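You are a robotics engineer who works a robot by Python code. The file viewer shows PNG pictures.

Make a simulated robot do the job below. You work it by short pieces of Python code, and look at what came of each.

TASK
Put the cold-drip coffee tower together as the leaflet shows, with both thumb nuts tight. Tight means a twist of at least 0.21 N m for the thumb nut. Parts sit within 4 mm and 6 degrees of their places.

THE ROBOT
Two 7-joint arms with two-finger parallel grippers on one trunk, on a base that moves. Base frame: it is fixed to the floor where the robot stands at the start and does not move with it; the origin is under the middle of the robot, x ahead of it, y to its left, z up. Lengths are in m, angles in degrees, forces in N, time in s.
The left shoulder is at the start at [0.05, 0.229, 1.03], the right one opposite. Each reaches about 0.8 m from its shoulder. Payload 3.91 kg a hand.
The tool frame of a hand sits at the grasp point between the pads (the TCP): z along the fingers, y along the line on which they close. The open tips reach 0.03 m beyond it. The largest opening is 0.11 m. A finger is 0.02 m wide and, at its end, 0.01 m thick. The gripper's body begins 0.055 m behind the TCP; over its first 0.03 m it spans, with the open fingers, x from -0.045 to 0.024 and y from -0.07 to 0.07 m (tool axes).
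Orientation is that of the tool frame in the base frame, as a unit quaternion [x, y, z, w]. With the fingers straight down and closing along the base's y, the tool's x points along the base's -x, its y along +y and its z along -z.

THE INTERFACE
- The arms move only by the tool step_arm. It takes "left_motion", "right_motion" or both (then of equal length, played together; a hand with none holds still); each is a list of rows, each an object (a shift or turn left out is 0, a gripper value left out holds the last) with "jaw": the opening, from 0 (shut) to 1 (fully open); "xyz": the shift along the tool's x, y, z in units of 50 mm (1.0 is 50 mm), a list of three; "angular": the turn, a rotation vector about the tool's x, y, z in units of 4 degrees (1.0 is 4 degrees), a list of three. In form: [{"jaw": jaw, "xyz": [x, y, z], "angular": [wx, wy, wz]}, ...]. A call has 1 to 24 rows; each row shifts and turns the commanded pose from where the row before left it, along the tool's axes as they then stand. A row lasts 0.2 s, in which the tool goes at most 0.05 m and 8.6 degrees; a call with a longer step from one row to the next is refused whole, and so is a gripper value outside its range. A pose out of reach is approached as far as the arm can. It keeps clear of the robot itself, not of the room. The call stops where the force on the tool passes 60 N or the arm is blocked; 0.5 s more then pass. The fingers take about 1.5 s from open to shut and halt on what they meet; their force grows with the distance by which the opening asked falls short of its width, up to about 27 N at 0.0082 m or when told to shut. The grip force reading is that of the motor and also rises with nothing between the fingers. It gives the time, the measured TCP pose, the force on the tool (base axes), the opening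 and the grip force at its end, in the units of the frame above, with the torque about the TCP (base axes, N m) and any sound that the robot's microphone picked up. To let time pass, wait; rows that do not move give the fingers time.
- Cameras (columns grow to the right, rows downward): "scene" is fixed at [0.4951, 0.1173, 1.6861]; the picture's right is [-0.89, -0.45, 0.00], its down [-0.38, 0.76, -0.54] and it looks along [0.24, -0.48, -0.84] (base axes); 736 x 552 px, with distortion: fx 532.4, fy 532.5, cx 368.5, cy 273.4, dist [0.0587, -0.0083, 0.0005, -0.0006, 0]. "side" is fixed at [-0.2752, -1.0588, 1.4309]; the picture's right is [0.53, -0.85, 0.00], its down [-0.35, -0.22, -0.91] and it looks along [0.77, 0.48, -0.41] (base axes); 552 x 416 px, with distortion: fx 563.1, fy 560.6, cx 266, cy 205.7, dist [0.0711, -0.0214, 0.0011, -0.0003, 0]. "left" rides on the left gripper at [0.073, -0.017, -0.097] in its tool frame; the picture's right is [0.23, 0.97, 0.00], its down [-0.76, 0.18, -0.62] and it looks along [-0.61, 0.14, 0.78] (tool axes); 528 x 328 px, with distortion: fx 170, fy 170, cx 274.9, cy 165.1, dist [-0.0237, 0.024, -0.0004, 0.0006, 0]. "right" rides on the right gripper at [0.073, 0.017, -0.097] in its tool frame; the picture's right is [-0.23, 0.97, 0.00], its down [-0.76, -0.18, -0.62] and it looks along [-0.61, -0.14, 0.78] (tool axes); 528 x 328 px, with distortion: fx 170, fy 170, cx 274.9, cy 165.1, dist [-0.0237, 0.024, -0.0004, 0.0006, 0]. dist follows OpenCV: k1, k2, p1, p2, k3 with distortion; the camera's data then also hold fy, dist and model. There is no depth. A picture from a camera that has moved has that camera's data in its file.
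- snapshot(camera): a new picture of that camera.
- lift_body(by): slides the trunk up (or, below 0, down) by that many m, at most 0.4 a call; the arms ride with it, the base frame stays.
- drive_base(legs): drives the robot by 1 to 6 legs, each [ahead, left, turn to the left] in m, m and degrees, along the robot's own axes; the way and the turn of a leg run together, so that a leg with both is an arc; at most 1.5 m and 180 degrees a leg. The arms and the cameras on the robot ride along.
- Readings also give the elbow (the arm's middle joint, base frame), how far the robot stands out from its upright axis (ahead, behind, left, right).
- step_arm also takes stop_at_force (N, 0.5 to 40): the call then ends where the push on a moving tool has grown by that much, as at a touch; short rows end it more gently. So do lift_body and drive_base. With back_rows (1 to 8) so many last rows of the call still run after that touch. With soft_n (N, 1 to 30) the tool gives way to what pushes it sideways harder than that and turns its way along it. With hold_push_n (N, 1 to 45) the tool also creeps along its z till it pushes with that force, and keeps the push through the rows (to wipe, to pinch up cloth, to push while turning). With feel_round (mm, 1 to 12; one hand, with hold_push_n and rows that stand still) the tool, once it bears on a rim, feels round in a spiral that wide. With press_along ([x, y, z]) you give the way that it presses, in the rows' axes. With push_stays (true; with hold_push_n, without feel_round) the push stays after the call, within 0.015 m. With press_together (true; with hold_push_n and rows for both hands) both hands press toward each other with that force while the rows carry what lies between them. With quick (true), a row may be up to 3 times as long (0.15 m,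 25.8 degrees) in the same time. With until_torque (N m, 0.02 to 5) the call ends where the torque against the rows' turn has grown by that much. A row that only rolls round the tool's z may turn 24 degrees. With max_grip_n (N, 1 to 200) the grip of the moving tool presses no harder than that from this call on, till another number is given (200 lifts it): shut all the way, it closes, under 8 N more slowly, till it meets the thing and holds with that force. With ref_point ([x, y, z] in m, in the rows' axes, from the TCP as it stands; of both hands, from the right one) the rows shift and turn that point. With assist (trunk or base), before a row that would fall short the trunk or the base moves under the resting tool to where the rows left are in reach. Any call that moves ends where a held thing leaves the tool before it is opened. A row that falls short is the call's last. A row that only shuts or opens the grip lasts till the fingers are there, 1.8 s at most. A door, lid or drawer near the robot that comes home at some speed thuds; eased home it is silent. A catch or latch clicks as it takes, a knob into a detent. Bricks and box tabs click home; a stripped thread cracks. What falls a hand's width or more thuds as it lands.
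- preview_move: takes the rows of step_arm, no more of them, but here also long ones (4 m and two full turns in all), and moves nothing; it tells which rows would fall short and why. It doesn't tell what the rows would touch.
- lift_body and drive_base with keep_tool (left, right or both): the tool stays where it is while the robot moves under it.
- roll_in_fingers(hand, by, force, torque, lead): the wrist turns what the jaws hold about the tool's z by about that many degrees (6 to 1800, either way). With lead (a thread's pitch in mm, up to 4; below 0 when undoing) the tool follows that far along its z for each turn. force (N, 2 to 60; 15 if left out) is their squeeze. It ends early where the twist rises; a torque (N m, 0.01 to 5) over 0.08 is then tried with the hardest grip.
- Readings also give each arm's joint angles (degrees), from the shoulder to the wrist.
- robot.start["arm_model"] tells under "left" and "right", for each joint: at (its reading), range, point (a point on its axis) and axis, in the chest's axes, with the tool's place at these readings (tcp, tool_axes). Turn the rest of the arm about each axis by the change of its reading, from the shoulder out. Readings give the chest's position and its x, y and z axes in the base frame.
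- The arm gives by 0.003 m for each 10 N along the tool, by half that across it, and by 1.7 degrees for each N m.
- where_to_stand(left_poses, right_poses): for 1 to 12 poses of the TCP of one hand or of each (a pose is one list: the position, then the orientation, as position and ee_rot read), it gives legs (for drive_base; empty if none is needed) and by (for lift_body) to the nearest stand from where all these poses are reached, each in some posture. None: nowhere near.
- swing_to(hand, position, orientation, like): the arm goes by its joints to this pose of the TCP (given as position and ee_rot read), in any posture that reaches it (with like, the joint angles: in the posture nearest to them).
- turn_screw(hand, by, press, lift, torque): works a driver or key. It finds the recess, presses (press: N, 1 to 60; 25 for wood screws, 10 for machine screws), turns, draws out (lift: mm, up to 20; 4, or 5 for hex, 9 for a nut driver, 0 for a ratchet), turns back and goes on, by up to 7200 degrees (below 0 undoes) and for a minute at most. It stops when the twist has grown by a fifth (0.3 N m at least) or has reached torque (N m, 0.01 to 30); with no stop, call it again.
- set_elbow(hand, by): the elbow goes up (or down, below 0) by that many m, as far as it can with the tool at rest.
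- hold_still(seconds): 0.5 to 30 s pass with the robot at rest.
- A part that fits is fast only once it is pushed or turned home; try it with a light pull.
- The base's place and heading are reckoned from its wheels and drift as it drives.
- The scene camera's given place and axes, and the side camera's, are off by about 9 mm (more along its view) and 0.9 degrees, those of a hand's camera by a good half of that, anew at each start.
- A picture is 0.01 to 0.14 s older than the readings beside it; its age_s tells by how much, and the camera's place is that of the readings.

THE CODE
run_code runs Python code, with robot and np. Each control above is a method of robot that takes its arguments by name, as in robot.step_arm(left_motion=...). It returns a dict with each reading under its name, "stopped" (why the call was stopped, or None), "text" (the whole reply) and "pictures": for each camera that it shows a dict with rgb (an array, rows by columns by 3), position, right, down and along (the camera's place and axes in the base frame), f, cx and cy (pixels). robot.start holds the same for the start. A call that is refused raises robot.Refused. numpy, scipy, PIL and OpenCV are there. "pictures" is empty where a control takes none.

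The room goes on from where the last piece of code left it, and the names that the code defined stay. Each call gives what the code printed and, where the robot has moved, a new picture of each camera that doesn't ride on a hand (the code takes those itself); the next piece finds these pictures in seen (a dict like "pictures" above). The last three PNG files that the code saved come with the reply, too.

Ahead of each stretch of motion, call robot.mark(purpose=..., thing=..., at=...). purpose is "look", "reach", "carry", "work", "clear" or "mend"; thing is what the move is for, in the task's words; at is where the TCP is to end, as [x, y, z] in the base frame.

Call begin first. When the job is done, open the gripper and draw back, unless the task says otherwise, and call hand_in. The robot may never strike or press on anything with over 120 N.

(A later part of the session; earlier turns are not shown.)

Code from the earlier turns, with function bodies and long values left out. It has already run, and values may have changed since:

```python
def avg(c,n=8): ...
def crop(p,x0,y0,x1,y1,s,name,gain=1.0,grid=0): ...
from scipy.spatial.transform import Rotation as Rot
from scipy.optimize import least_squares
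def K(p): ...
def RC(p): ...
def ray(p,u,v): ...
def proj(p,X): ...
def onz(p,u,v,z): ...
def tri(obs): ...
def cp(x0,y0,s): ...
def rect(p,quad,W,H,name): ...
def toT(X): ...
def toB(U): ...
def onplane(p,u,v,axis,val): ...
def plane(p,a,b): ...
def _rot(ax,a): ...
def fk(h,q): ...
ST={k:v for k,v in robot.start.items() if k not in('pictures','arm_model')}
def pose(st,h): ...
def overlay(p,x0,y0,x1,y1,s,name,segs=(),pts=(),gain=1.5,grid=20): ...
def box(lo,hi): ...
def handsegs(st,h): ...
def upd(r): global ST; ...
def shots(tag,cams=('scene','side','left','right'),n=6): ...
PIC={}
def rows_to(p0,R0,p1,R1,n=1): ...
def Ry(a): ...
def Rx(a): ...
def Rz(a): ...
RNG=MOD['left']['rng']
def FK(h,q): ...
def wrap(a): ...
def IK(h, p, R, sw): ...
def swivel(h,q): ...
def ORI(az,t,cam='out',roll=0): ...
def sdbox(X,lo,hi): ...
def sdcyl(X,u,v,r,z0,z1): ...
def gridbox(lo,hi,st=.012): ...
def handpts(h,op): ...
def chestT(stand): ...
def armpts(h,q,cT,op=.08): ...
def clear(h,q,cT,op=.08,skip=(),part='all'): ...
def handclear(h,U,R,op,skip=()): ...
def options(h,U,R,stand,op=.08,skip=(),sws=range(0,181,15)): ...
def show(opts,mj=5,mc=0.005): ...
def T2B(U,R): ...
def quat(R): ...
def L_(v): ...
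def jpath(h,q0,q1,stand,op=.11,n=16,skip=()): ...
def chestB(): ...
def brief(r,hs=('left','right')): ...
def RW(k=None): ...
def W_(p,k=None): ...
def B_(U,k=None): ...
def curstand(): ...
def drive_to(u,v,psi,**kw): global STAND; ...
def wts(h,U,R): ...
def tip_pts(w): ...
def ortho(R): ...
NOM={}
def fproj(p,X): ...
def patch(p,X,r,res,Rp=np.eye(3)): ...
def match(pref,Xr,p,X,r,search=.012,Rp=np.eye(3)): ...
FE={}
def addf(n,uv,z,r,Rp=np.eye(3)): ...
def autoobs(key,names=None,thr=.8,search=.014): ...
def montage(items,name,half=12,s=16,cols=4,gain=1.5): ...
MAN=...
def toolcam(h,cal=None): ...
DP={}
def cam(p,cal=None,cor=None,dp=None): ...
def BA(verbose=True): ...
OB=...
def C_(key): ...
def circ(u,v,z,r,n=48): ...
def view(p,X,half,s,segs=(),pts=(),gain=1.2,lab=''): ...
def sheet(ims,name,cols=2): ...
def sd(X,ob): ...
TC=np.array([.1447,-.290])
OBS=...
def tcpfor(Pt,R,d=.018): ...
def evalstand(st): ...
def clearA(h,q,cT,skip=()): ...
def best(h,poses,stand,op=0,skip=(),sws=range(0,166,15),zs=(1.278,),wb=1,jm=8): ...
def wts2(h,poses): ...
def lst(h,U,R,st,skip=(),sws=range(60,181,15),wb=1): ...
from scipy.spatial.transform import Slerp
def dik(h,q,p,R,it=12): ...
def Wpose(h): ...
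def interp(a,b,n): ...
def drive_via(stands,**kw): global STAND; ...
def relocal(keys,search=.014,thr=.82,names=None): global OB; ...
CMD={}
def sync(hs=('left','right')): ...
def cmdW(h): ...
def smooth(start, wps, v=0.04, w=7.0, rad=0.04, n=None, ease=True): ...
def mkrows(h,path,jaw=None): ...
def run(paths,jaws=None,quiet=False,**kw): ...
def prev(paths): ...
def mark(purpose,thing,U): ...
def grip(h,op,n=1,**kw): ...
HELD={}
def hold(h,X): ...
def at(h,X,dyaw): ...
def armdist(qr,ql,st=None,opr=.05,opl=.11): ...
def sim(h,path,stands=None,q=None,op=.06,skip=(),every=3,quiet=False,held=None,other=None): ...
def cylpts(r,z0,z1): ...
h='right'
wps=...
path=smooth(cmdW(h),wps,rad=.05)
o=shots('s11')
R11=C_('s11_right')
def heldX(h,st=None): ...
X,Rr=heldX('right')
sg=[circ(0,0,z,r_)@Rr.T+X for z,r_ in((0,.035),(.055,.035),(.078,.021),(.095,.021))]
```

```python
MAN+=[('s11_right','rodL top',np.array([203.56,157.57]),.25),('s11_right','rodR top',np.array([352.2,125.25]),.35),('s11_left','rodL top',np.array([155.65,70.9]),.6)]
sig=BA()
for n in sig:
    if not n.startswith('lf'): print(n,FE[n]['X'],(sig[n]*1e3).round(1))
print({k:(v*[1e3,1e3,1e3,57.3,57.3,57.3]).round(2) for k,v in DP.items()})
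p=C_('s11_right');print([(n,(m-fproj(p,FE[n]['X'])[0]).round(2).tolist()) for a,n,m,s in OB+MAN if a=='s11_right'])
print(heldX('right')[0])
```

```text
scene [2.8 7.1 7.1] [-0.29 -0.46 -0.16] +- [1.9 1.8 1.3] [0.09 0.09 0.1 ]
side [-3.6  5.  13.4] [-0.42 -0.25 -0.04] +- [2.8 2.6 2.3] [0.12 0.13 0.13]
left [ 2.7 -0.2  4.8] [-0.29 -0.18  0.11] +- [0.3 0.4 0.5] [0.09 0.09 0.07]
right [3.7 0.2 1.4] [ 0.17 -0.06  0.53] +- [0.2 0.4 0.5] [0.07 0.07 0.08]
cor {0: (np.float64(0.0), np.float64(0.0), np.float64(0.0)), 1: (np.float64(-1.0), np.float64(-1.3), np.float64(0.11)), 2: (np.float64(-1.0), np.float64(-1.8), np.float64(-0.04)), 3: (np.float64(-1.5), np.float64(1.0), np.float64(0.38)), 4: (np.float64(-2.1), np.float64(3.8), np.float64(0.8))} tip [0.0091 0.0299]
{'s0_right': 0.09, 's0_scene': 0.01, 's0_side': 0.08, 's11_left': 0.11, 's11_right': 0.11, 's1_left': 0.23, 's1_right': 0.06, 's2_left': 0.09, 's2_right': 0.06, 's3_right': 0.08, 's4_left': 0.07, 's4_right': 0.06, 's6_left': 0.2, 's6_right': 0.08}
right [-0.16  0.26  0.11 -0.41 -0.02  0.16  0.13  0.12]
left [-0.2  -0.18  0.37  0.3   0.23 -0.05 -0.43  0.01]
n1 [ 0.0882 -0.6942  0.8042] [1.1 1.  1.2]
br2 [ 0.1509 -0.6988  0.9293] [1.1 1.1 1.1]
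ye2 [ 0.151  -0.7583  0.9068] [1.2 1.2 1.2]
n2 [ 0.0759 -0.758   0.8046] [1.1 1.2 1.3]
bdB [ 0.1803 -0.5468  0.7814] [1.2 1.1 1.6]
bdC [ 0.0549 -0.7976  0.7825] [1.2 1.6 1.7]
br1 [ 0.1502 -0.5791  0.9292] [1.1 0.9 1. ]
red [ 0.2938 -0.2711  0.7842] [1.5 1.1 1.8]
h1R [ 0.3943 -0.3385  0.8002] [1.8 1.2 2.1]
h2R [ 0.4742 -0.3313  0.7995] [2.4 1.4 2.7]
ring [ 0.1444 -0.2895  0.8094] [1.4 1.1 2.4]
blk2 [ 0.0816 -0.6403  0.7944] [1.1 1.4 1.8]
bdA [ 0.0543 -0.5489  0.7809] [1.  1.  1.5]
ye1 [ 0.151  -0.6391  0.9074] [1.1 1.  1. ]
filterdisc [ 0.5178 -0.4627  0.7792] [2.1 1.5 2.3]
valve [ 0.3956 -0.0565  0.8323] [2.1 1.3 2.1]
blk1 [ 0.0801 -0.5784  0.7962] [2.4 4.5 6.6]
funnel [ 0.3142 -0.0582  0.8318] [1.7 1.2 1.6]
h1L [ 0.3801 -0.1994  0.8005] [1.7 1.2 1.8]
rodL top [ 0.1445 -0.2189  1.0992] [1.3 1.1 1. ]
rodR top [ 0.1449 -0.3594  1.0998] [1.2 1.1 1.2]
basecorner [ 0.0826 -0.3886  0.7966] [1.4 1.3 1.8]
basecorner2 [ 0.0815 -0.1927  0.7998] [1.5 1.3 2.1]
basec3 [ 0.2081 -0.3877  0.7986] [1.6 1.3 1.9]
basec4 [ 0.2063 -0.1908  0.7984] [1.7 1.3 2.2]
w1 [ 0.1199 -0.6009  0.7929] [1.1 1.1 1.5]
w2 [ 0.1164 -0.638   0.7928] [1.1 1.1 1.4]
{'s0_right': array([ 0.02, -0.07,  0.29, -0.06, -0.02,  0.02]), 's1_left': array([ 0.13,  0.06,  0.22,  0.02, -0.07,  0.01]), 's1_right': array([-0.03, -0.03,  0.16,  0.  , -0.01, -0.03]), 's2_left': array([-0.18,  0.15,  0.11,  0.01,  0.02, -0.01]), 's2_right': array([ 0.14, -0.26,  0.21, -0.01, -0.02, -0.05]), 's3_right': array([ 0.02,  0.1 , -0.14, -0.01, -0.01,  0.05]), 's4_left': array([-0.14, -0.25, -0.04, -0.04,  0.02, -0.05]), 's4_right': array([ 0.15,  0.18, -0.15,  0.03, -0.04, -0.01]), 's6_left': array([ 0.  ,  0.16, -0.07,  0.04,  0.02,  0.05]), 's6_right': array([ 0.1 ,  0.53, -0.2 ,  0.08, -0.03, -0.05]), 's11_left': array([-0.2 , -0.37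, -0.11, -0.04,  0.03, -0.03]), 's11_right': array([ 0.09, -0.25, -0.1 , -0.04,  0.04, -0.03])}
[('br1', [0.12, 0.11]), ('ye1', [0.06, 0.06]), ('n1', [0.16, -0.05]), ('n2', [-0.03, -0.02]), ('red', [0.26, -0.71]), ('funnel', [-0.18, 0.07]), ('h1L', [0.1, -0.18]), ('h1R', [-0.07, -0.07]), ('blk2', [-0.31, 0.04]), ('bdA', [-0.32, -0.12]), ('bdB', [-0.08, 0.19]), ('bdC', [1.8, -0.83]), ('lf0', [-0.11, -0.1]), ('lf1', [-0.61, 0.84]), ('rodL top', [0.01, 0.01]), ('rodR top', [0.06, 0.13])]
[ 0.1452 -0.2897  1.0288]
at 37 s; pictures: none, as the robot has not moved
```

```python
from scipy.ndimage import map_coordinates,gaussian_filter1d
def tcp_of(p):
    t,Rn=NOM[p['cam']];R=ortho(RC(p)).T@Rn;return np.array(p['position'],float)-R@t,R
def sync(hs=('left','right')):
    for h in hs: CMD[h]=tcp_of(robot.snapshot(camera=h)['pictures'][h])
def Wpose(h): p,R=tcp_of(robot.snapshot(camera=h)['pictures'][h]);return W_(p),RW()@R
def Ppose(key):
    p=PIC[key];a,R=tcp_of(p);return W_(a,p['stand']),RW(p['stand'])@R
def run(paths,jaws=None,quiet=False,resync=True,**kw):
    jaws=jaws or {};n=max(len(p) for p in paths.values());RS={}
    for h,p in paths.items():
        p=list(p)+[p[-1]]*(n-len(p));j=jaws.get(h)
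        if isinstance(j,list): j=j+[None]*(n-len(j))
        RS[h]=mkrows(h,p,j)
    k=int(np.ceil(n/24));cuts=np.round(np.linspace(0,n,k+1)).astype(int)
    for a,b in zip(cuts[:-1],cuts[1:]):
        r=upd(robot.step_arm(**{h+'_motion':RS[h][0][a:b] for h in RS},**kw))
        for h in RS: CMD[h]=RS[h][1][b-1]
        if r['stopped']: break
    for h in RS:
        p,R=tcp_of(robot.snapshot(camera=h)['pictures'][h]);e=p-CMD[h][0];ea=Rot.from_matrix(R@CMD[h][1].T).as_rotvec()
        if not quiet: print(h,'at',W_(p).round(4),'track err mm',(RW()@e*1e3).round(1),'deg',np.degrees(RW()@ea).round(2))
        if resync or r['stopped']: CMD[h]=(p,R)
    if not quiet: brief(r,tuple(RS))
    return r
def brief(r,hs=('left','right')):
    print('t',r.get('time_s'),'stopped:',r['stopped'])
    for h in hs:
        q=ST[h+'_joint angles'];print(' ',h,'F',(RW()@ST[h+'_force']).round(1),'M',(RW()@ST[h+'_ft_torque']).round(2),'w',ST[h+'_gripper_width'],'g',ST[h+'_gripper_force'],'q',np.round(q).astype(int),'sw',round(swivel(h,q)))
    known=('time_s','left_','right_','trunk travel','robot x','stands out','chest ','stops so','left joints allow','right joints allow')
    for l in r['text'].split('\n'):
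        if not l.startswith(known): print('  >',l)
def edges(p,X,r,w,pol=0,ang=(0,360),n=72,Rp=np.eye(3),ch=None):
    a=np.radians(np.linspace(*ang,n,endpoint=False));d=np.stack([np.cos(a),np.sin(a),0*a],1)@Rp.T;t=np.linspace(-w,w,41)
    Y=X+d[:,None]*(r+t)[None,:,None];uv=fproj(p,Y.reshape(-1,3));img=p['rgb'].astype(float)
    I=np.stack([map_coordinates(img[...,c],[uv[:,1],uv[:,0]],order=3,mode='nearest') for c in range(3)],-1).reshape(n,41,3)
    if ch is not None: I=(I@np.array(ch,float))[...,None]
    G=np.gradient(gaussian_filter1d(I,1.5,axis=1),axis=1);g=np.linalg.norm(G,axis=2) if pol==0 else pol*G.mean(2)
    out=[];H,W=img.shape[:2];uv=uv.reshape(n,41,2)
    for i in range(n):
        j=g[i].argmax()
        if 1<j<39 and g[i,j]>0 and 1<uv[i,j,0]<W-2 and 1<uv[i,j,1]<H-2:
            s=.5*(g[i,j-1]-g[i,j+1])/(g[i,j-1]-2*g[i,j]+g[i,j+1]-1e-9);out.append((*(d[i]@Rp)[:2]*(r+t[j]+s*(t[1]-t[0])),g[i,j]))
    return np.array(out)
def fitc(p,X,r,w=.002,pol=0,angs=((0,360),),fixr=False,Rp=np.eye(3),ch=None,it=3,pr=True):
    X=np.array(X,float)
    for k in range(it):
        E=np.vstack([e for e in(edges(p,X,r,w,pol,a,max(8,int((a[1]-a[0])/5)),Rp,ch) for a in angs) if len(e)]);wt=np.sqrt(np.minimum(E[:,2]/np.median(E[:,2]),1))
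        f=lambda x:(np.hypot(E[:,0]-x[0],E[:,1]-x[1])-(r if fixr else x[2]))*wt
        s=least_squares(f,[0,0,r],loss='cauchy',f_scale=.00025,x_scale=.001);X=X+Rp[:,:2]@s.x[:2];r=r if fixr else s.x[2]
    if pr: print('   fit',p['tag'],p['cam'],X.round(4),'r',round(r,4),'mad mm',round(float(np.median(np.abs(s.fun)))*1e3,2),len(E))
    return X,r
S0=C_('s0_scene')
for z in(.803,.806):
    fitc(S0,(*TC,z),.0445,.003,-1);fitc(S0,(*TC,z),.0375,.003,1)
    fitc(C_('s2_right'),(*TC,z),.0445,.004,-1);fitc(C_('s4_left'),(*TC,z),.0445,.004,-1)
X,Rr=heldX('right');R11=C_('s11_right')
Xm,rm=fitc(R11,X+Rr@[-.001,0,.095],.0212,.002,-1,((-60,60),(120,240)),Rp=Rr);Xi,ri=fitc(R11,X+Rr@[-.001,0,.095],.0185,.0015,1,Rp=Rr);print(X)
sheet([view(R11,X+[0,0,.07],45,7,[circ(*Xm,rm),circ(*Xi,ri)]),view(C_('s0_side'),np.array([*TC,.8]),31,10,[circ(*TC,.80,.0445),circ(*TC,.806,.0375)])],'b.png')
```

```text
fit s0 scene [ 0.1471 -0.2911  0.803 ] r 0.0433 mad mm 0.11 72
   fit s0 scene [ 0.1472 -0.2912  0.803 ] r 0.0376 mad mm 0.17 72
   fit s2 right [ 0.1456 -0.2862  0.803 ] r 0.0438 mad mm 0.2 72
   fit s4 left [ 0.1455 -0.288   0.803 ] r 0.0446 mad mm 0.12 72
   fit s0 scene [ 0.1459 -0.2901  0.806 ] r 0.0431 mad mm 0.11 72
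   fit s0 scene [ 0.146  -0.2902  0.806 ] r 0.0375 mad mm 0.17 72
   fit s2 right [ 0.1451 -0.2877  0.806 ] r 0.0435 mad mm 0.2 72
   fit s4 left [ 0.1456 -0.2884  0.806 ] r 0.0444 mad mm 0.12 72
Traceback (most recent call last):
  File "code41", line 58, in <module>
    X,Rr=heldX('right');R11=C_('s11_right')
         ~~~~~^^^^^^^^^
  File "code39", line 5, in heldX
    def heldX(h,st=None): p,R=Wpose(h);return p+R@HELD[h][0],R@HELD[h][1].T
                              ~~~~~^^^
  File "code41", line 7, in Wpose
    def Wpose(h): p,R=tcp_of(robot.snapshot(camera=h)['pictures'][h]);return W_(p),RW()@R
                      ~~~~~~^^^^^^^^^^^^^^^^^^^^^^^^^^^^^^^^^^^^^^^^^
  File "code41", line 4, in tcp_of
    t,Rn=NOM[p['cam']];R=ortho(RC(p)).T@Rn;return np.array(p['position'],float)-R@t,R
             ~^^^^^^^
KeyError: 'cam'
at 37 s; pictures: none, as the robot has not moved
```

```python
def snap(h): p=dict(robot.snapshot(camera=h)['pictures'][h]);p['cam']=h;return p
def sync(hs=('left','right')):
    for h in hs: CMD[h]=tcp_of(snap(h))
def Wpose(h): p,R=tcp_of(snap(h));return W_(p),RW()@R
def run(paths,jaws=None,quiet=False,resync=True,**kw):
    jaws=jaws or {};n=max(len(p) for p in paths.values());RS={}
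    for h,p in paths.items():
        p=list(p)+[p[-1]]*(n-len(p));j=jaws.get(h)
        if isinstance(j,list): j=j+[None]*(n-len(j))
        RS[h]=mkrows(h,p,j)
    k=int(np.ceil(n/24));cuts=np.round(np.linspace(0,n,k+1)).astype(int)
    for a,b in zip(cuts[:-1],cuts[1:]):
        r=upd(robot.step_arm(**{h+'_motion':RS[h][0][a:b] for h in RS},**kw))
        for h in RS: CMD[h]=RS[h][1][b-1]
        if r['stopped']: break
    for h in RS:
        p,R=tcp_of(snap(h));e=p-CMD[h][0];ea=Rot.from_matrix(R@CMD[h][1].T).as_rotvec()
        if not quiet: print(h,'at',W_(p).round(4),'track err mm',(RW()@e*1e3).round(1),'deg',np.degrees(RW()@ea).round(2))
        if resync or r['stopped']: CMD[h]=(p,R)
    if not quiet: brief(r,tuple(RS))
    return r
def hold(h,X): p,R=Wpose(h);HELD[h]=(R.T@(np.array(X)-p),R.copy());print('held',HELD[h][0])
sync()
X,Rr=heldX('right');R11=C_('s11_right')
Xm,rm=fitc(R11,X+Rr@[-.001,0,.095],.0212,.002,-1,((-60,60),(120,240)),Rp=Rr);Xi,ri=fitc(R11,X+Rr@[-.001,0,.095],.0185,.0015,1,Rp=Rr);print(X,Rr[:,2])
sheet([view(R11,X+[0,0,.07],45,7,[circ(*Xm,rm),circ(*Xi,ri)]),view(C_('s0_side'),np.array([*TC,.8]),31,10,[circ(*TC,.80,.043),circ(*TC,.808,.0375)])],'b.png')
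print(Ppose('s10_right'),PIC['s10_right']['st']['right_position'])
```

```text
fit s11 right [ 0.1436 -0.2884  1.1248] r 0.0209 mad mm 0.08 48
   fit s11 right [ 0.1435 -0.2884  1.1248] r 0.0178 mad mm 0.14 71
[ 0.1451 -0.2895  1.0298] [-0.0046  0.0007  1.    ]
(array([ 0.5095, -0.5768,  0.8877]), array([[ 0.2825,  0.9505,  0.1296],
       [ 0.8632, -0.3108,  0.3978],
       [ 0.4184, -0.0005, -0.9083]])) [0.9126, -0.6983, 0.8884]
at 37 s; pictures: b.png
```

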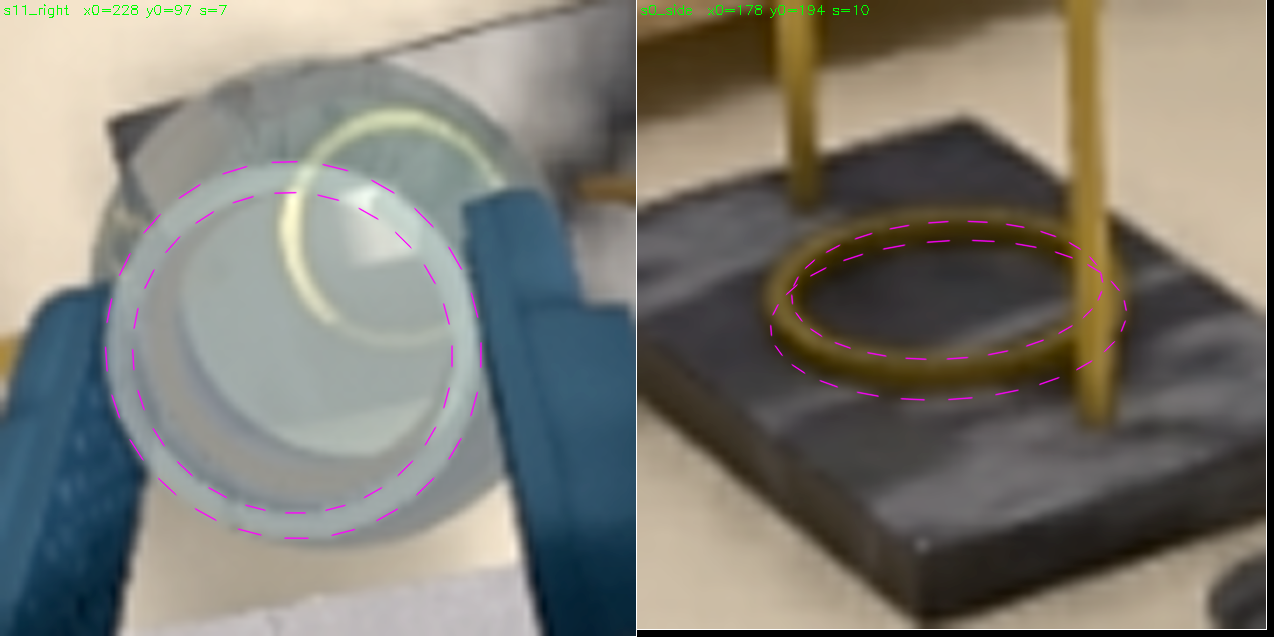

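```python
TC=np.array([.1447,-.2892]);RODL=FE['rodL top']['X'][:2].copy();RODR=FE['rodR top']['X'][:2].copy()
OBS['rodL']=('c',*RODL,.004,.8,1.1);OBS['rodR']=('c',*RODR,.004,.8,1.1)
p,R=Wpose(h);HELD[h]=(R.T@(X+[-.0011,.001,0]-p),HELD[h][1])
path=smooth(cmdW(h),[at(h,(*TC,.822),-72)],v=.03);sim(h,path+[at(h,(*TC,.80),-72)],op=.05,skip=['base'],every=3)
r=run({h:path})
o=shots('s12',('right','side','left'),4)
X,Rr=heldX('right');print(X)
sg=[circ(0,0,z,r_)@Rr.T+X for z,r_ in((0,.035),(.055,.035),(.095,.021))]+[circ(*TC,.81,.043)]
sheet([view(C_('s12_side'),X+[0,0,.03],31,10,sg),view(C_('s12_right'),X+[0,0,.05],45,7,sg),view(C_('s12_left'),X,31,10,sg)],'b.png')
```

```text
2 [ 0.135 -0.288  1.068] [ 103   42 -113  121 -107   91  136] sw 106 err 0.0 (0.086, 'rodL') (0.026, 'rodL')  0.064
   5 [ 0.135 -0.289  0.987] [  93   39 -118  116 -117   84  140] sw 107 err 0.0 (0.052, 'rodL') (0.01, 'rodL')  0.108
   8 [ 0.136 -0.289  0.93 ] [  87   36 -122  111 -123   79  143] sw 109 err 0.0 (0.018, 'rodR') (0.01, 'rodL')  0.154
   9 [ 0.136 -0.289  0.908] [  84   35 -122  108 -125   77  143] sw 109 err 0.0 (0.002, 'rodR') (0.01, 'rodL')  0.173
  worst arm (0.002, 'rodR') hand (0.01, 'rodL') held (9, '') arms 0.055 err 0.0 end [  84   35 -122  108 -125   77  143] sw 109
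right at [ 0.1353 -0.2915  0.928 ] track err mm [-0.3 -2.5 -1.9] deg [-0.11 -0.24 -0.1 ]
t 39.3 stopped: None
  right F [ 0.4  0.9 -1.1] M [0.01 0.02 0.01] w 0.0416 g 15.9 q [  87   36 -122  111 -123   80  143] sw 109
[ 0.1449 -0.2919  0.8201]
at 39 s; pictures: scene, side, b.png
```

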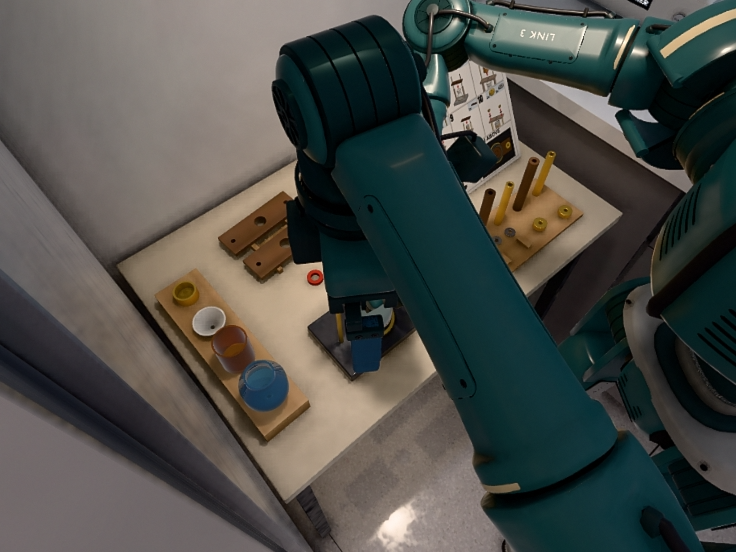

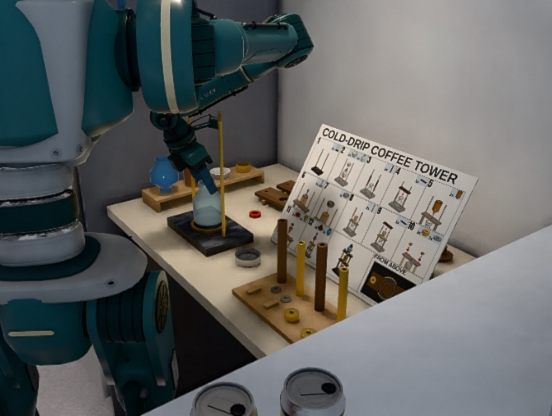

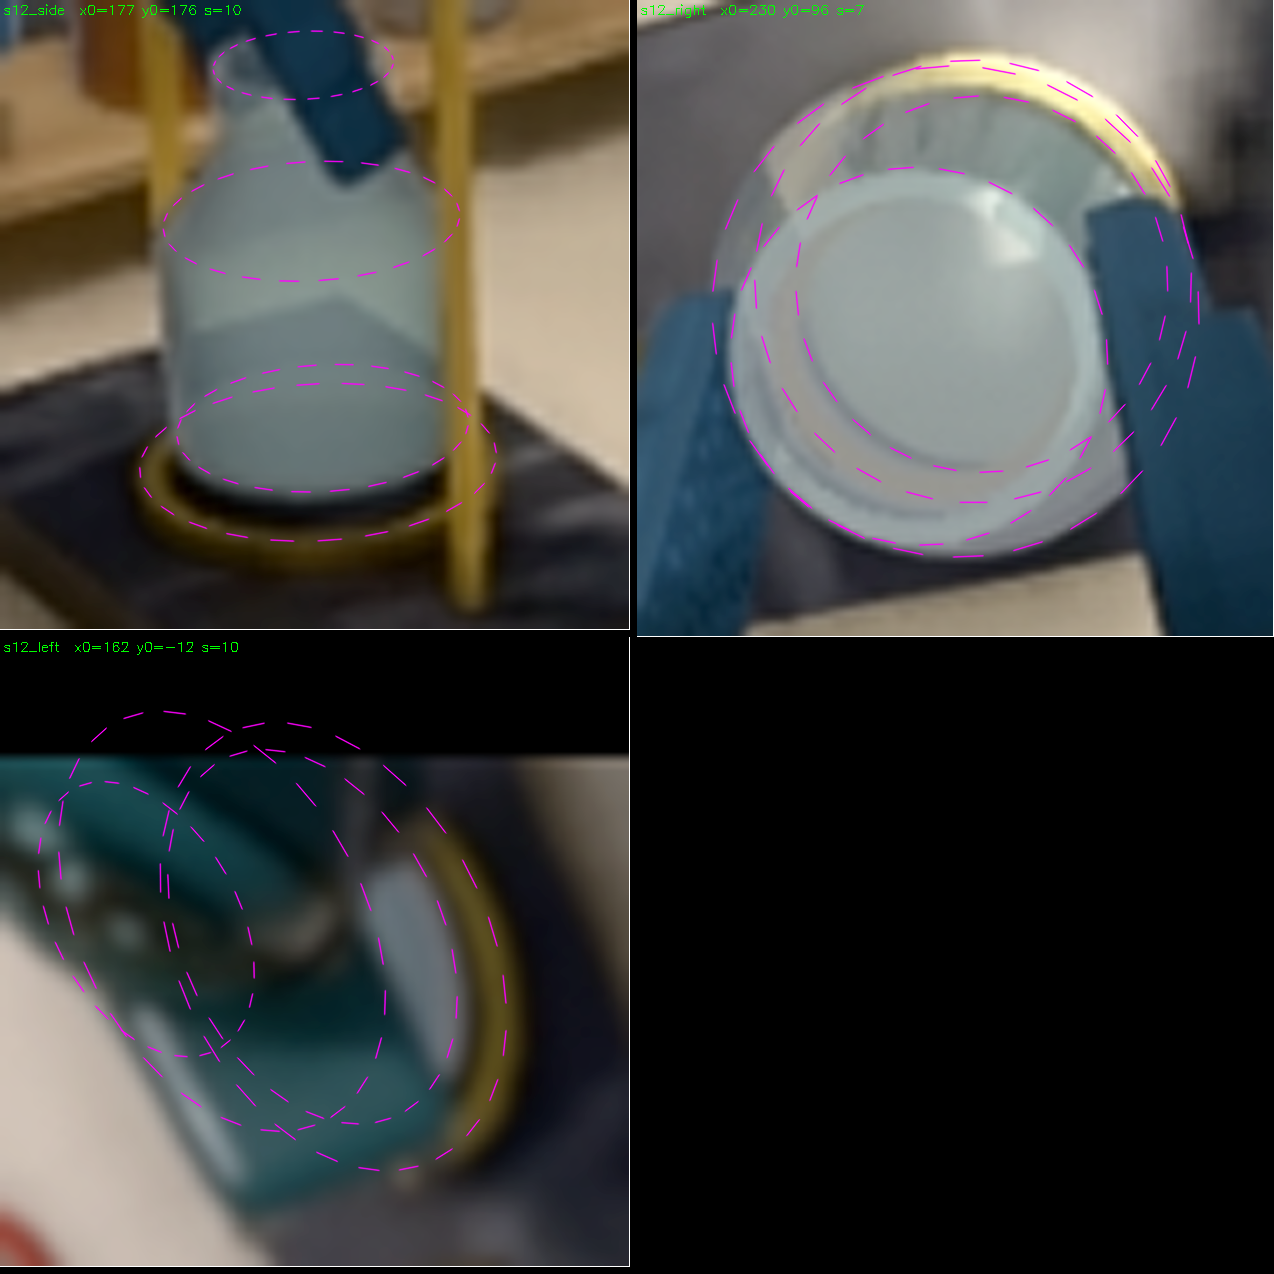

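```python
U,R=at(h,(*TC,.801),-72);st=curstand()
lst('right',U,R,st,['base'],sws=range(100,150,8))
print(FK('right',ST['right_joint angles'])['E'][2]+st[3])
cT=chestT(st);p,R=Wpose(h)
for sw in(109,120,130):
    for q in IK(h,cT[1].T@(p-cT[0]),cT[1].T@R,sw)[:1]: print(sw,q.round(),FK(h,q)['E'][2]+st[3])
```

```text
100 [  76   38 -112  108 -130   84  139] (-0.009, 'rodR')
     108 [  83   36 -121  108 -126   78  143] (0.0, 'rodR')
     116 [  89   32 -129  108 -122   73  146] (0.011, 'rodR')
     124 [  95   28 -137  108 -119   67  150] (0.023, 'rodR')
     132 [  99   23 -143  108 -116   61  153] (0.033, 'rodR')
1.2557412695800678
109 [  87.   36. -122.  111. -123.   79.  143.] 1.2555236012174942
120 [  95.   31. -133.  111. -119.   72.  148.] 1.292257314616646
130 [ 101.   25. -142.  111. -115.   64.  152.] 1.3223270482415594
at 39 s; pictures: none, as the robot has not moved
```

```python
mark('carry','carafe',U)
r=upd(robot.set_elbow(hand='right',by=0.04));brief(r,('right',));sync(('right',));print(heldX('right')[0])
path=smooth(cmdW(h),[at(h,(*TC,.813),-72),at(h,(*TC,.796),-72)],v=.004,rad=0,ease=False)
r=run({h:path},stop_at_force=4);print(heldX('right')[0],clearA('right',ST['right_joint angles'],chestT(curstand())))
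o=shots('s13',('right','side'),4)
X,Rr=heldX('right')
sg=[circ(0,0,z,r_)@Rr.T+X for z,r_ in((0,.035),(.095,.021))]+[circ(*TC,.81,.043)]
sheet([view(C_('s13_side'),X+[0,0,.03],31,10,sg),view(C_('s13_right'),X+[0,0,.05],45,7,sg)],'b.png')
```

```text
t 40.4 stopped: None
  right F [-0.1 -0.  -2. ] M [0. 0. 0.] w 0.0416 g 15.6 q [  98   30 -134  112 -117   70  148] sw 122
[ 0.1445 -0.2916  0.8214]
right at [ 0.1368 -0.2872  0.9128] track err mm [1.2 1.8 8.8] deg [-0.05  0.03  0.02]
t 42.3 stopped: stopped in row 7 (right hand): the force on the tool changed by as much as was asked; the commanded pose now lies on the row's line, as far along as the tool got
  right F [-0.1 -0.4 -0.5] M [-0.02 -0.03 -0.02] w 0.0416 g 15.7 q [  88   34 -126  110 -122   76  145] sw 113
  > stopped in row 7 (right hand): the force on the tool changed by as much as was asked; the commanded pose now lies on the row's line, as far along as the tool got
[ 0.1459 -0.2875  0.8048] (0.009, 'rodR')
at 42 s; pictures: scene, side, b.png
```

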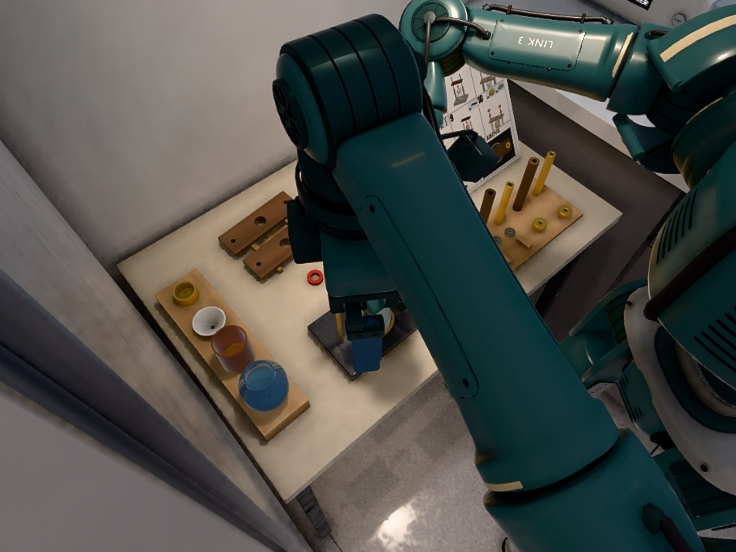

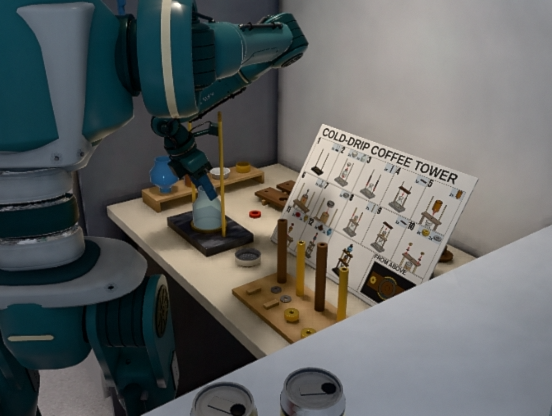

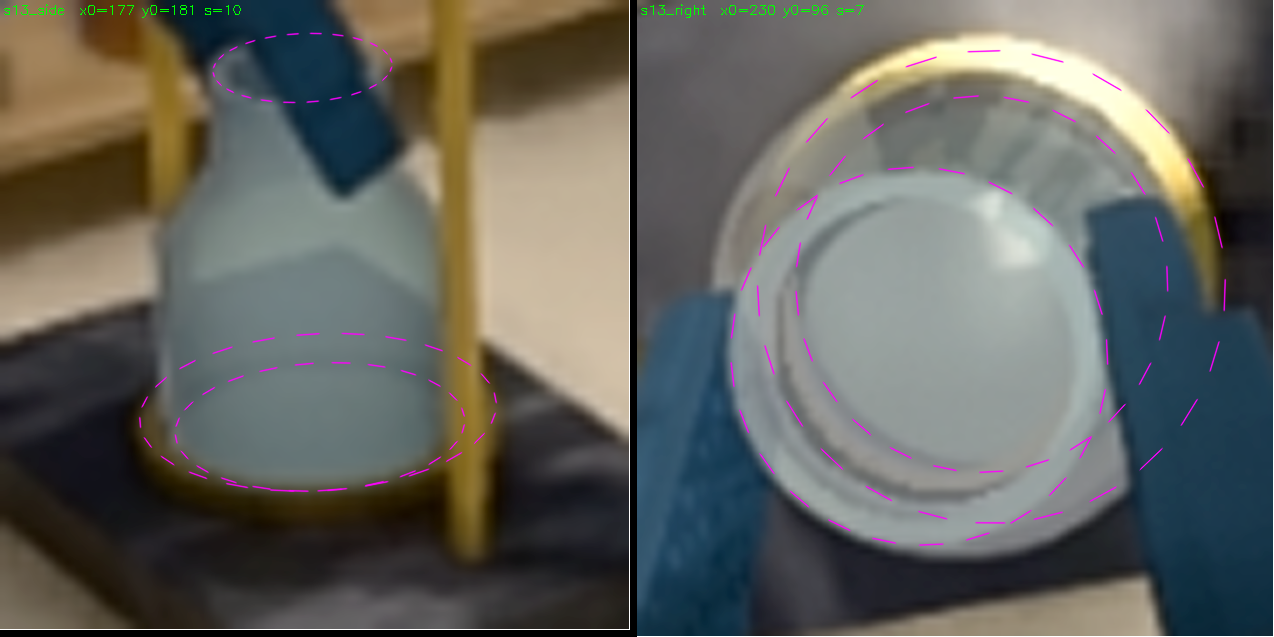

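```python
D0,S0=C_('s0_side'),C_('s0_scene')
ims=[]
for p in(D0,C_('s13_side')):
    sg=[circ(*RODR,z,.004,8) for z in(.800,)]+[circ(*RODL,.800,.004,8),circ(*TC,.800,.044),circ(*TC,.808,.0405)]+[np.array([[.0815,-.3885,z],[.0815,-.19,z],[.208,-.19,z],[.208,-.3885,z],[.0815,-.3885,z]]) for z in(.78,.80)]
    ims.append(view(p,np.array([*TC,.80]),45,14,sg,gain=1.8)[250:1000])
sheet(ims,'a.png',1)
crop(PIC['s13_side'],180,195,240,245,20,'b.png',1.8)
fitc(C_('s13_right'),(*TC,.805),.0445,.002,-1,((-70,30),),fixr=True);fitc(C_('s13_right'),(*TC,.805),.0375,.002,1,((-60,20),),fixr=True)
```

```text
fit s13 right [ 0.1464 -0.2876  0.805 ] r 0.0445 mad mm 0.17 20
   fit s13 right [ 0.1477 -0.2875  0.805 ] r 0.0375 mad mm 0.19 16
at 42 s; pictures: a.png, b.png
```

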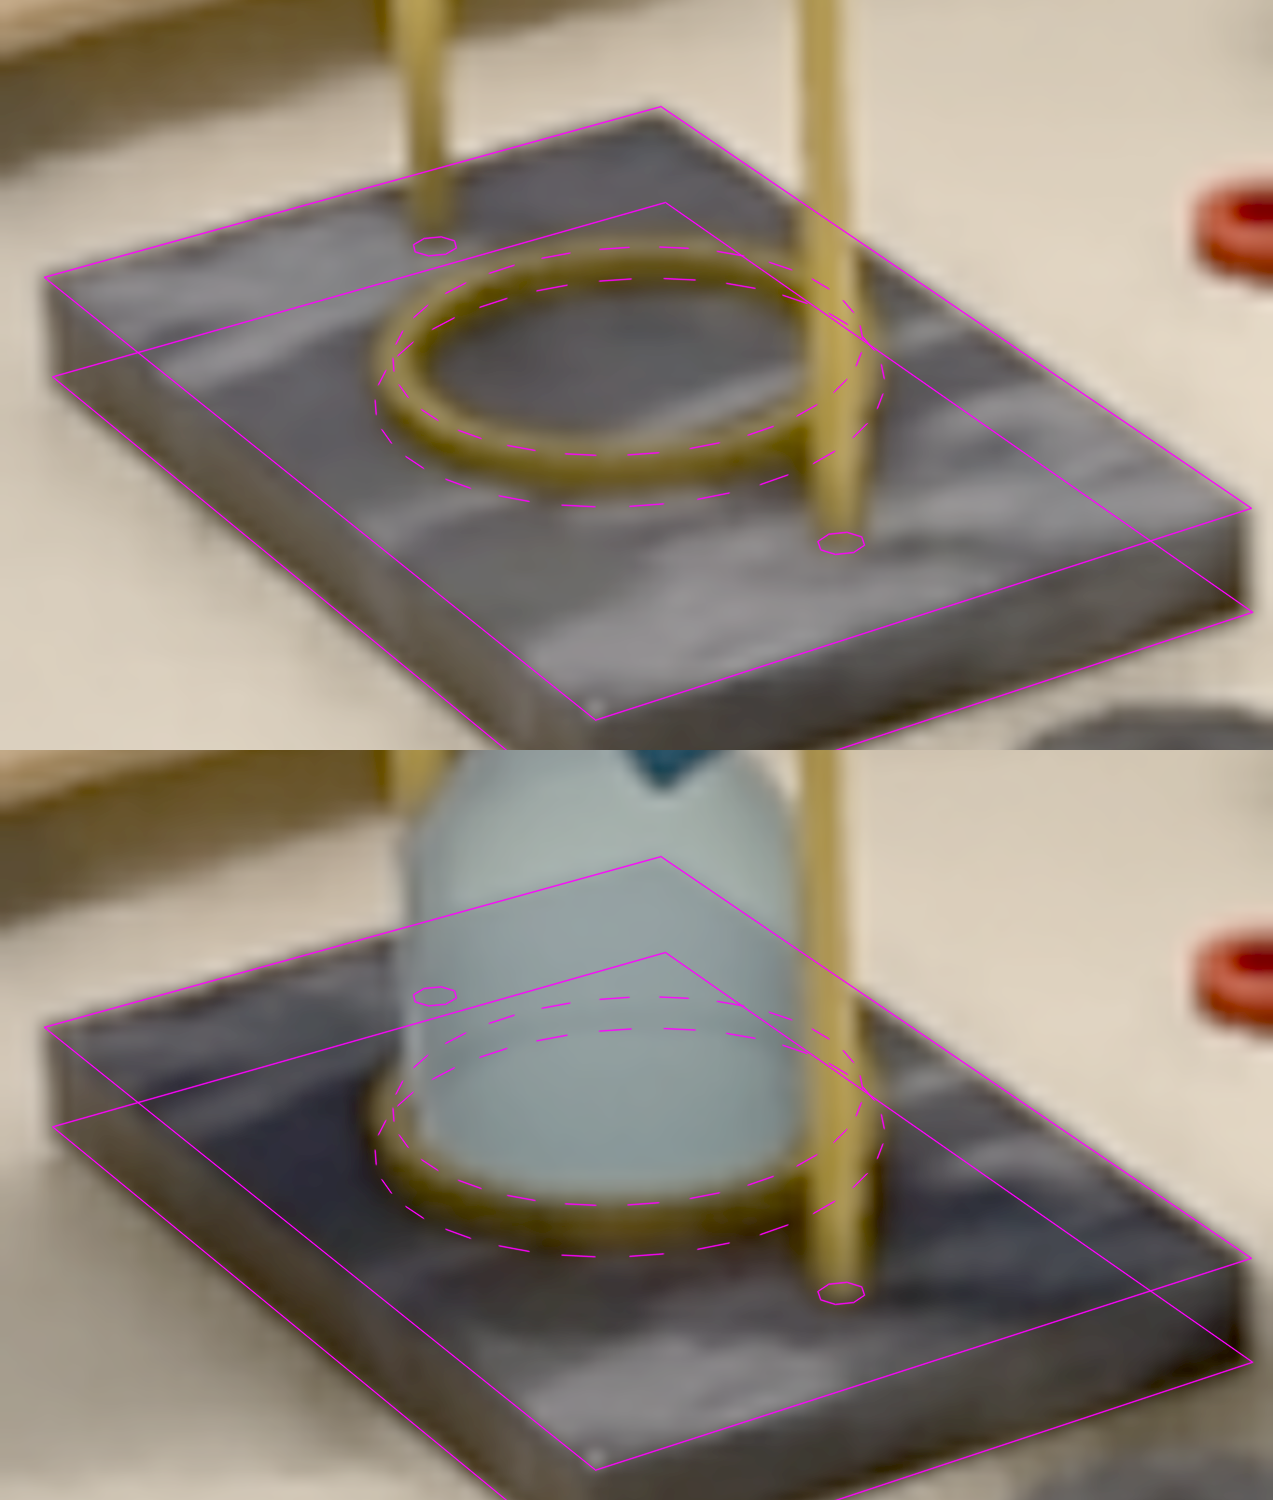

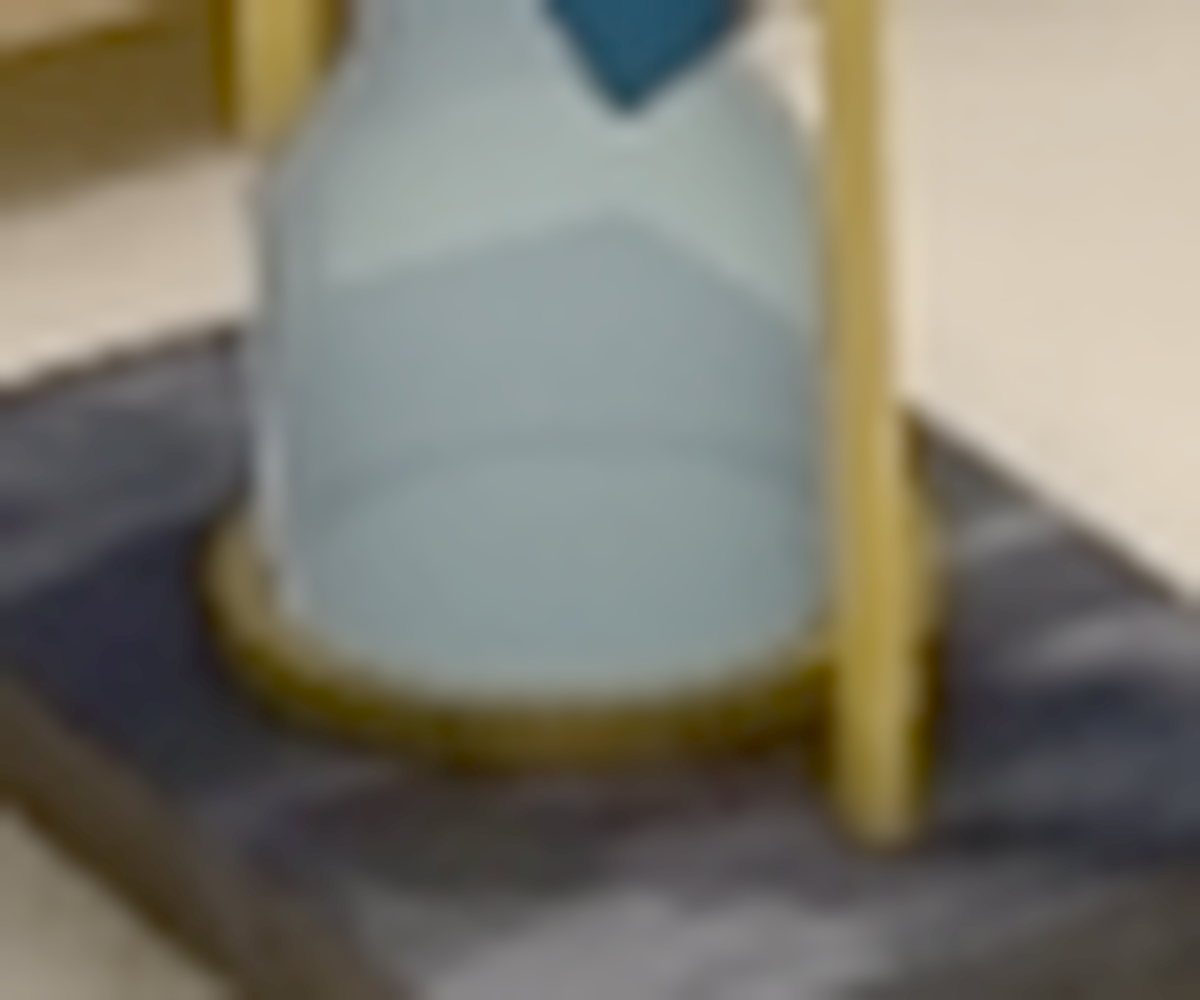

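```python
p,R=cmdW(h)
mark('work','carafe',p+[0,0,-.004])
r=run({h:[(p+np.array([-.0005,-.001,-.0012])*1,R)]+[(p+[-.0005,-.001,-.0012*i],R) for i in(2,3,4,4,4)]},stop_at_force=8);print(heldX('right')[0])
```

```text
right at [ 0.1341 -0.2876  0.9117] track err mm [-2.2  0.6  3.8] deg [ 0.16 -0.19 -0.03]
t 43.7 stopped: stopped in row 4 (right hand): the force on the tool changed by as much as was asked; the commanded pose now lies on the row's line, as far along as the tool got
  right F [ 0.8 -0.8  0.8] M [-0.01 -0.    0.01] w 0.0416 g 15.6 q [  86   35 -123  109 -124   77  144] sw 110
  > stopped in row 4 (right hand): the force on the tool changed by as much as was asked; the commanded pose now lies on the row's line, as far along as the tool got
[ 0.1435 -0.2876  0.8038]
at 44 s; pictures: scene, side
```

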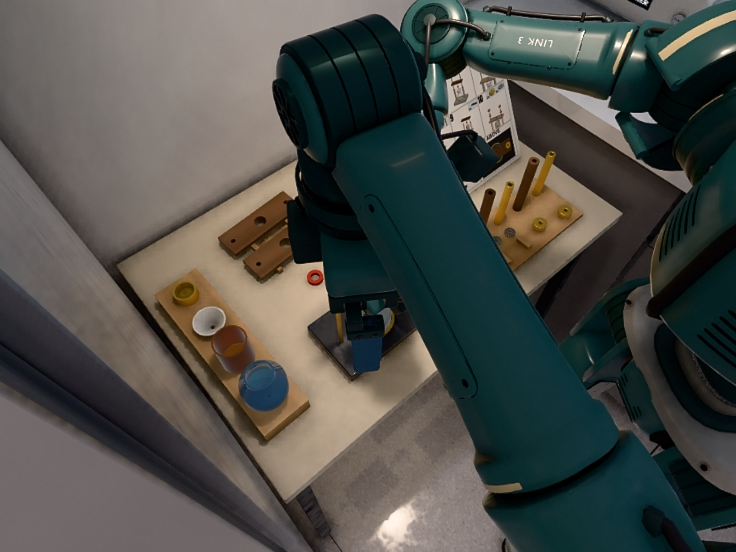

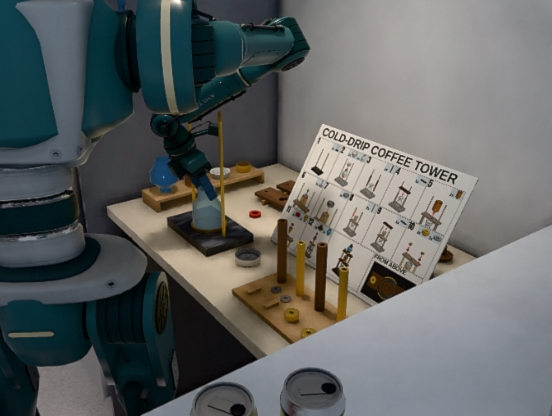

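```python
OBS['carafeT']=('c',*TC,.036,.8,.868);OBS['neckT']=('c',*TC,.022,.8,.898);OBS['base']=('b',(.081,-.389,.78),(.208,-.19,.802))
SP={k:FE[k]['X'].copy() for k in('br1','br2','ye1','ye2')}
def margin(q): return float(np.minimum(q-RNG[:,0],RNG[:,1]-q).min())
def qsim(h,path,stand,q,skip=()):
    cT=chestT(stand);w=(9,'');jm=99;me=0;mv=0;tot=0;m6=99
    for U,R in path:
        q1,e=dik(h,q,cT[1].T@(U-cT[0]),cT[1].T@R);mv=max(mv,np.abs(q1-q).max());tot+=np.abs(q1-q).sum();q=q1;w=min(w,clearA(h,q,cT,skip));jm=min(jm,margin(q));me=max(me,e);m6=min(m6,abs(q[5]))
    return dict(clear=w,jm=round(jm),err=round(me,3),step=round(mv),tot=round(tot),m6=round(m6),q=q.round().astype(int).tolist())
def spacer_seq(cm,t,a1,aL,a2,aR):
    g=lambda xy,z,az,back=0:(np.array([xy[0],xy[1],z])-ORI(az,t,cm)[:,2]*back,ORI(az,t,cm))
    w=[g(SP['br1'],.895,a1,.08),g(SP['br1'],.895,a1),g(SP['br1'],1.0,a1),g((.06,-.40),1.2,aL),g(RODL,1.23,aL),g(RODL,.907,aL),g(RODL,.93,aL,.1),g(SP['br2'],.92,a2,.1),g(SP['br2'],.895,a2),g(SP['br2'],1.05,a2),g(RODR,1.24,aR),g(RODR,.907,aR)]
    return w
for st in[(-.38,-.38,10,1.278),(-.38,-.38,10,1.15),(-.40,-.33,5,1.15),(-.40,-.33,5,1.278)]:
  for cm,wb in(('out',1),('out',-1),('in',-1)):
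    w=spacer_seq(cm,65,5,15,0,25);path=smooth(w[0],w[1:],rad=0);cT=chestT(st);res=[]
    for sw in(30,60,90):
        for q in IK('right',cT[1].T@(w[0][0]-cT[0]),cT[1].T@w[0][1],sw):
            if q[5]*wb>0 and q[1]<90: res.append((sw,q.round().astype(int).tolist(),qsim('right',path,st,q,['br1','br2'])))
    print(st,cm,wb)
    for x in res: print('    ',x)
```

```text
(-0.38, -0.38, 10, 1.278) out 1
     (60, [-15, 46, -26, 121, 150, 46, 74], {'clear': (0.03, 'self'), 'jm': 0, 'err': 0.186, 'step': 96, 'tot': 2077, 'm6': 29, 'q': [33, 30, -72, 97, 157, 48, 78]})
     (90, [18, 64, -69, 121, 147, 61, 102], {'clear': (0.022, 'self'), 'jm': 0, 'err': 0.186, 'step': 96, 'tot': 1808, 'm6': 28, 'q': [27, 28, -64, 97, 157, 45, 71]})
(-0.38, -0.38, 10, 1.278) out -1
     (30, [-24, 21, -5, 121, -16, -35, -143], {'clear': (0.059, 'self'), 'jm': 2, 'err': 0.0, 'step': 14, 'tot': 1575, 'm6': 33, 'q': [22, 26, -58, 97, -23, -44, -115]})
     (60, [-15, 46, -26, 121, -30, -46, -106], {'clear': (0.062, 'self'), 'jm': 2, 'err': 0.0, 'step': 10, 'tot': 1483, 'm6': 40, 'q': [29, 29, -67, 97, -23, -46, -106]})
     (90, [18, 64, -69, 121, -33, -61, -78], {'clear': (0.061, 'self'), 'jm': 2, 'err': 0.0, 'step': 10, 'tot': 1370, 'm6': 46, 'q': [45, 32, -88, 97, -22, -52, -88]})
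(-0.38, -0.38, 10, 1.278) in -1
     (30, [-24, 21, -5, 121, -16, -35, 37], {'clear': (0.059, 'self'), 'jm': 2, 'err': 0.0, 'step': 14, 'tot': 1575, 'm6': 33, 'q': [22, 26, -58, 97, -23, -44, 65]})
     (60, [-15, 46, -26, 121, -30, -46, 74], {'clear': (0.062, 'self'), 'jm': 2, 'err': 0.0, 'step': 10, 'tot': 1483, 'm6': 40, 'q': [29, 29, -67, 97, -23, -46, 74]})
     (90, [18, 64, -69, 121, -33, -61, 102], {'clear': (0.061, 'self'), 'jm': 2, 'err': 0.0, 'step': 10, 'tot': 1370, 'm6': 46, 'q': [45, 32, -88, 97, -22, -52, 92]})
(-0.38, -0.38, 10, 1.15) out 1
(-0.38, -0.38, 10, 1.15) out -1
     (30, [-16, 25, 0, 141, 0, -61, -153], {'clear': (0.054, 'self'), 'jm': 1, 'err': 0.027, 'step': 17, 'tot': 1424, 'm6': 46, 'q': [60, 38, -88, 115, -3, -63, -98]})
     (60, [-12, 53, -14, 141, -7, -63, -120], {'clear': (-0.01, 'counter'), 'jm': 1, 'err': 0.027, 'step': 17, 'tot': 1410, 'm6': 46, 'q': [62, 38, -90, 115, -3, -63, -96]})
     (90, [29, 76, -63, 141, -11, -67, -89], {'clear': (0.045, 'counter'), 'jm': 1, 'err': 0.027, 'step': 11, 'tot': 1346, 'm6': 46, 'q': [60, 38, -88, 115, -3, -63, -98]})
(-0.38, -0.38, 10, 1.15) in -1
     (30, [-16, 25, 0, 141, 0, -61, 27], {'clear': (0.054, 'self'), 'jm': 1, 'err': 0.027, 'step': 17, 'tot': 1424, 'm6': 46, 'q': [60, 38, -88, 115, -3, -63, 82]})
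     (60, [-12, 53, -14, 141, -7, -63, 60], {'clear': (-0.01, 'counter'), 'jm': 1, 'err': 0.027, 'step': 17, 'tot': 1410, 'm6': 46, 'q': [62, 38, -90, 115, -3, -63, 84]})
     (90, [29, 76, -63, 141, -11, -67, 91], {'clear': (0.045, 'counter'), 'jm': 1, 'err': 0.027, 'step': 11, 'tot': 1346, 'm6': 46, 'q': [60, 38, -88, 115, -3, -63, 82]})
(-0.4, -0.33, 5, 1.15) out 1
(-0.4, -0.33, 5, 1.15) out -1
     (30, [-10, 25, 4, 133, 12, -58, -163], {'clear': (0.045, 'counter'), 'jm': 2, 'err': 0.0, 'step': 18, 'tot': 1485, 'm6': 34, 'q': [42, 36, -64, 111, 2, -53, -121]})
     (60, [-8, 52, -10, 133, 4, -54, -130], {'clear': (0.024, 'counter'), 'jm': 2, 'err': 0.0, 'step': 10, 'tot': 1451, 'm6': 34, 'q': [43, 36, -65, 111, 2, -53, -120]})
     (90, [26, 76, -54, 133, -5, -54, -95], {'clear': (0.049, 'counter'), 'jm': 3, 'err': 0.0, 'step': 11, 'tot': 1311, 'm6': 34, 'q': [58, 40, -83, 111, 1, -53, -105]})
(-0.4, -0.33, 5, 1.15) in -1
     (30, [-10, 25, 4, 133, 12, -58, 17], {'clear': (0.045, 'counter'), 'jm': 2, 'err': 0.0, 'step': 18, 'tot': 1485, 'm6': 34, 'q': [42, 36, -64, 111, 2, -53, 59]})
     (60, [-8, 52, -10, 133, 4, -54, 50], {'clear': (0.024, 'counter'), 'jm': 2, 'err': 0.0, 'step': 10, 'tot': 1451, 'm6': 34, 'q': [43, 36, -65, 111, 2, -53, 60]})
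     (90, [26, 76, -54, 133, -5, -54, 85], {'clear': (0.049, 'counter'), 'jm': 3, 'err': 0.0, 'step': 11, 'tot': 1311, 'm6': 34, 'q': [58, 40, -83, 111, 1, -53, 75]})
(-0.4, -0.33, 5, 1.278) out 1
     (60, [-11, 45, -21, 115, 161, 36, 63], {'clear': (0.044, 'self'), 'jm': 1, 'err': 0.196, 'step': 68, 'tot': 1818, 'm6': 22, 'q': [63, 32, -110, 93, 159, 48, 109]})
     (90, [17, 64, -61, 115, 150, 47, 98], {'clear': (0.075, 'rodL'), 'jm': 1, 'err': 0.231, 'step': 64, 'tot': 1513, 'm6': 25, 'q': [65, 31, -113, 93, 159, 48, 112]})
(-0.4, -0.33, 5, 1.278) out -1
     (30, [-17, 21, -1, 115, 4, -33, -163], {'clear': (0.062, 'self'), 'jm': 5, 'err': 0.0, 'step': 12, 'tot': 1445, 'm6': 22, 'q': [23, 26, -54, 93, -15, -35, -124]})
     (60, [-11, 45, -21, 115, -19, -36, -117], {'clear': (0.075, 'rodL'), 'jm': 5, 'err': 0.0, 'step': 11, 'tot': 1457, 'm6': 28, 'q': [32, 31, -67, 93, -18, -38, -109]})
     (90, [17, 64, -61, 115, -30, -47, -82], {'clear': (0.075, 'rodL'), 'jm': 5, 'err': 0.0, 'step': 11, 'tot': 1362, 'm6': 34, 'q': [45, 34, -86, 93, -21, -42, -91]})
(-0.4, -0.33, 5, 1.278) in -1
     (30, [-17, 21, -1, 115, 4, -33, 17], {'clear': (0.062, 'self'), 'jm': 5, 'err': 0.0, 'step': 12, 'tot': 1445, 'm6': 22, 'q': [23, 26, -54, 93, -15, -35, 56]})
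     (60, [-11, 45, -21, 115, -19, -36, 63], {'clear': (0.075, 'rodL'), 'jm': 5, 'err': 0.0, 'step': 11, 'tot': 1457, 'm6': 28, 'q': [32, 31, -67, 93, -18, -38, 71]})
     (90, [17, 64, -61, 115, -30, -47, 98], {'clear': (0.075, 'rodL'), 'jm': 5, 'err': 0.0, 'step': 11, 'tot': 1362, 'm6': 34, 'q': [45, 34, -86, 93, -21, -42, 89]})
at 44 s; pictures: none, as the robot has not moved
```

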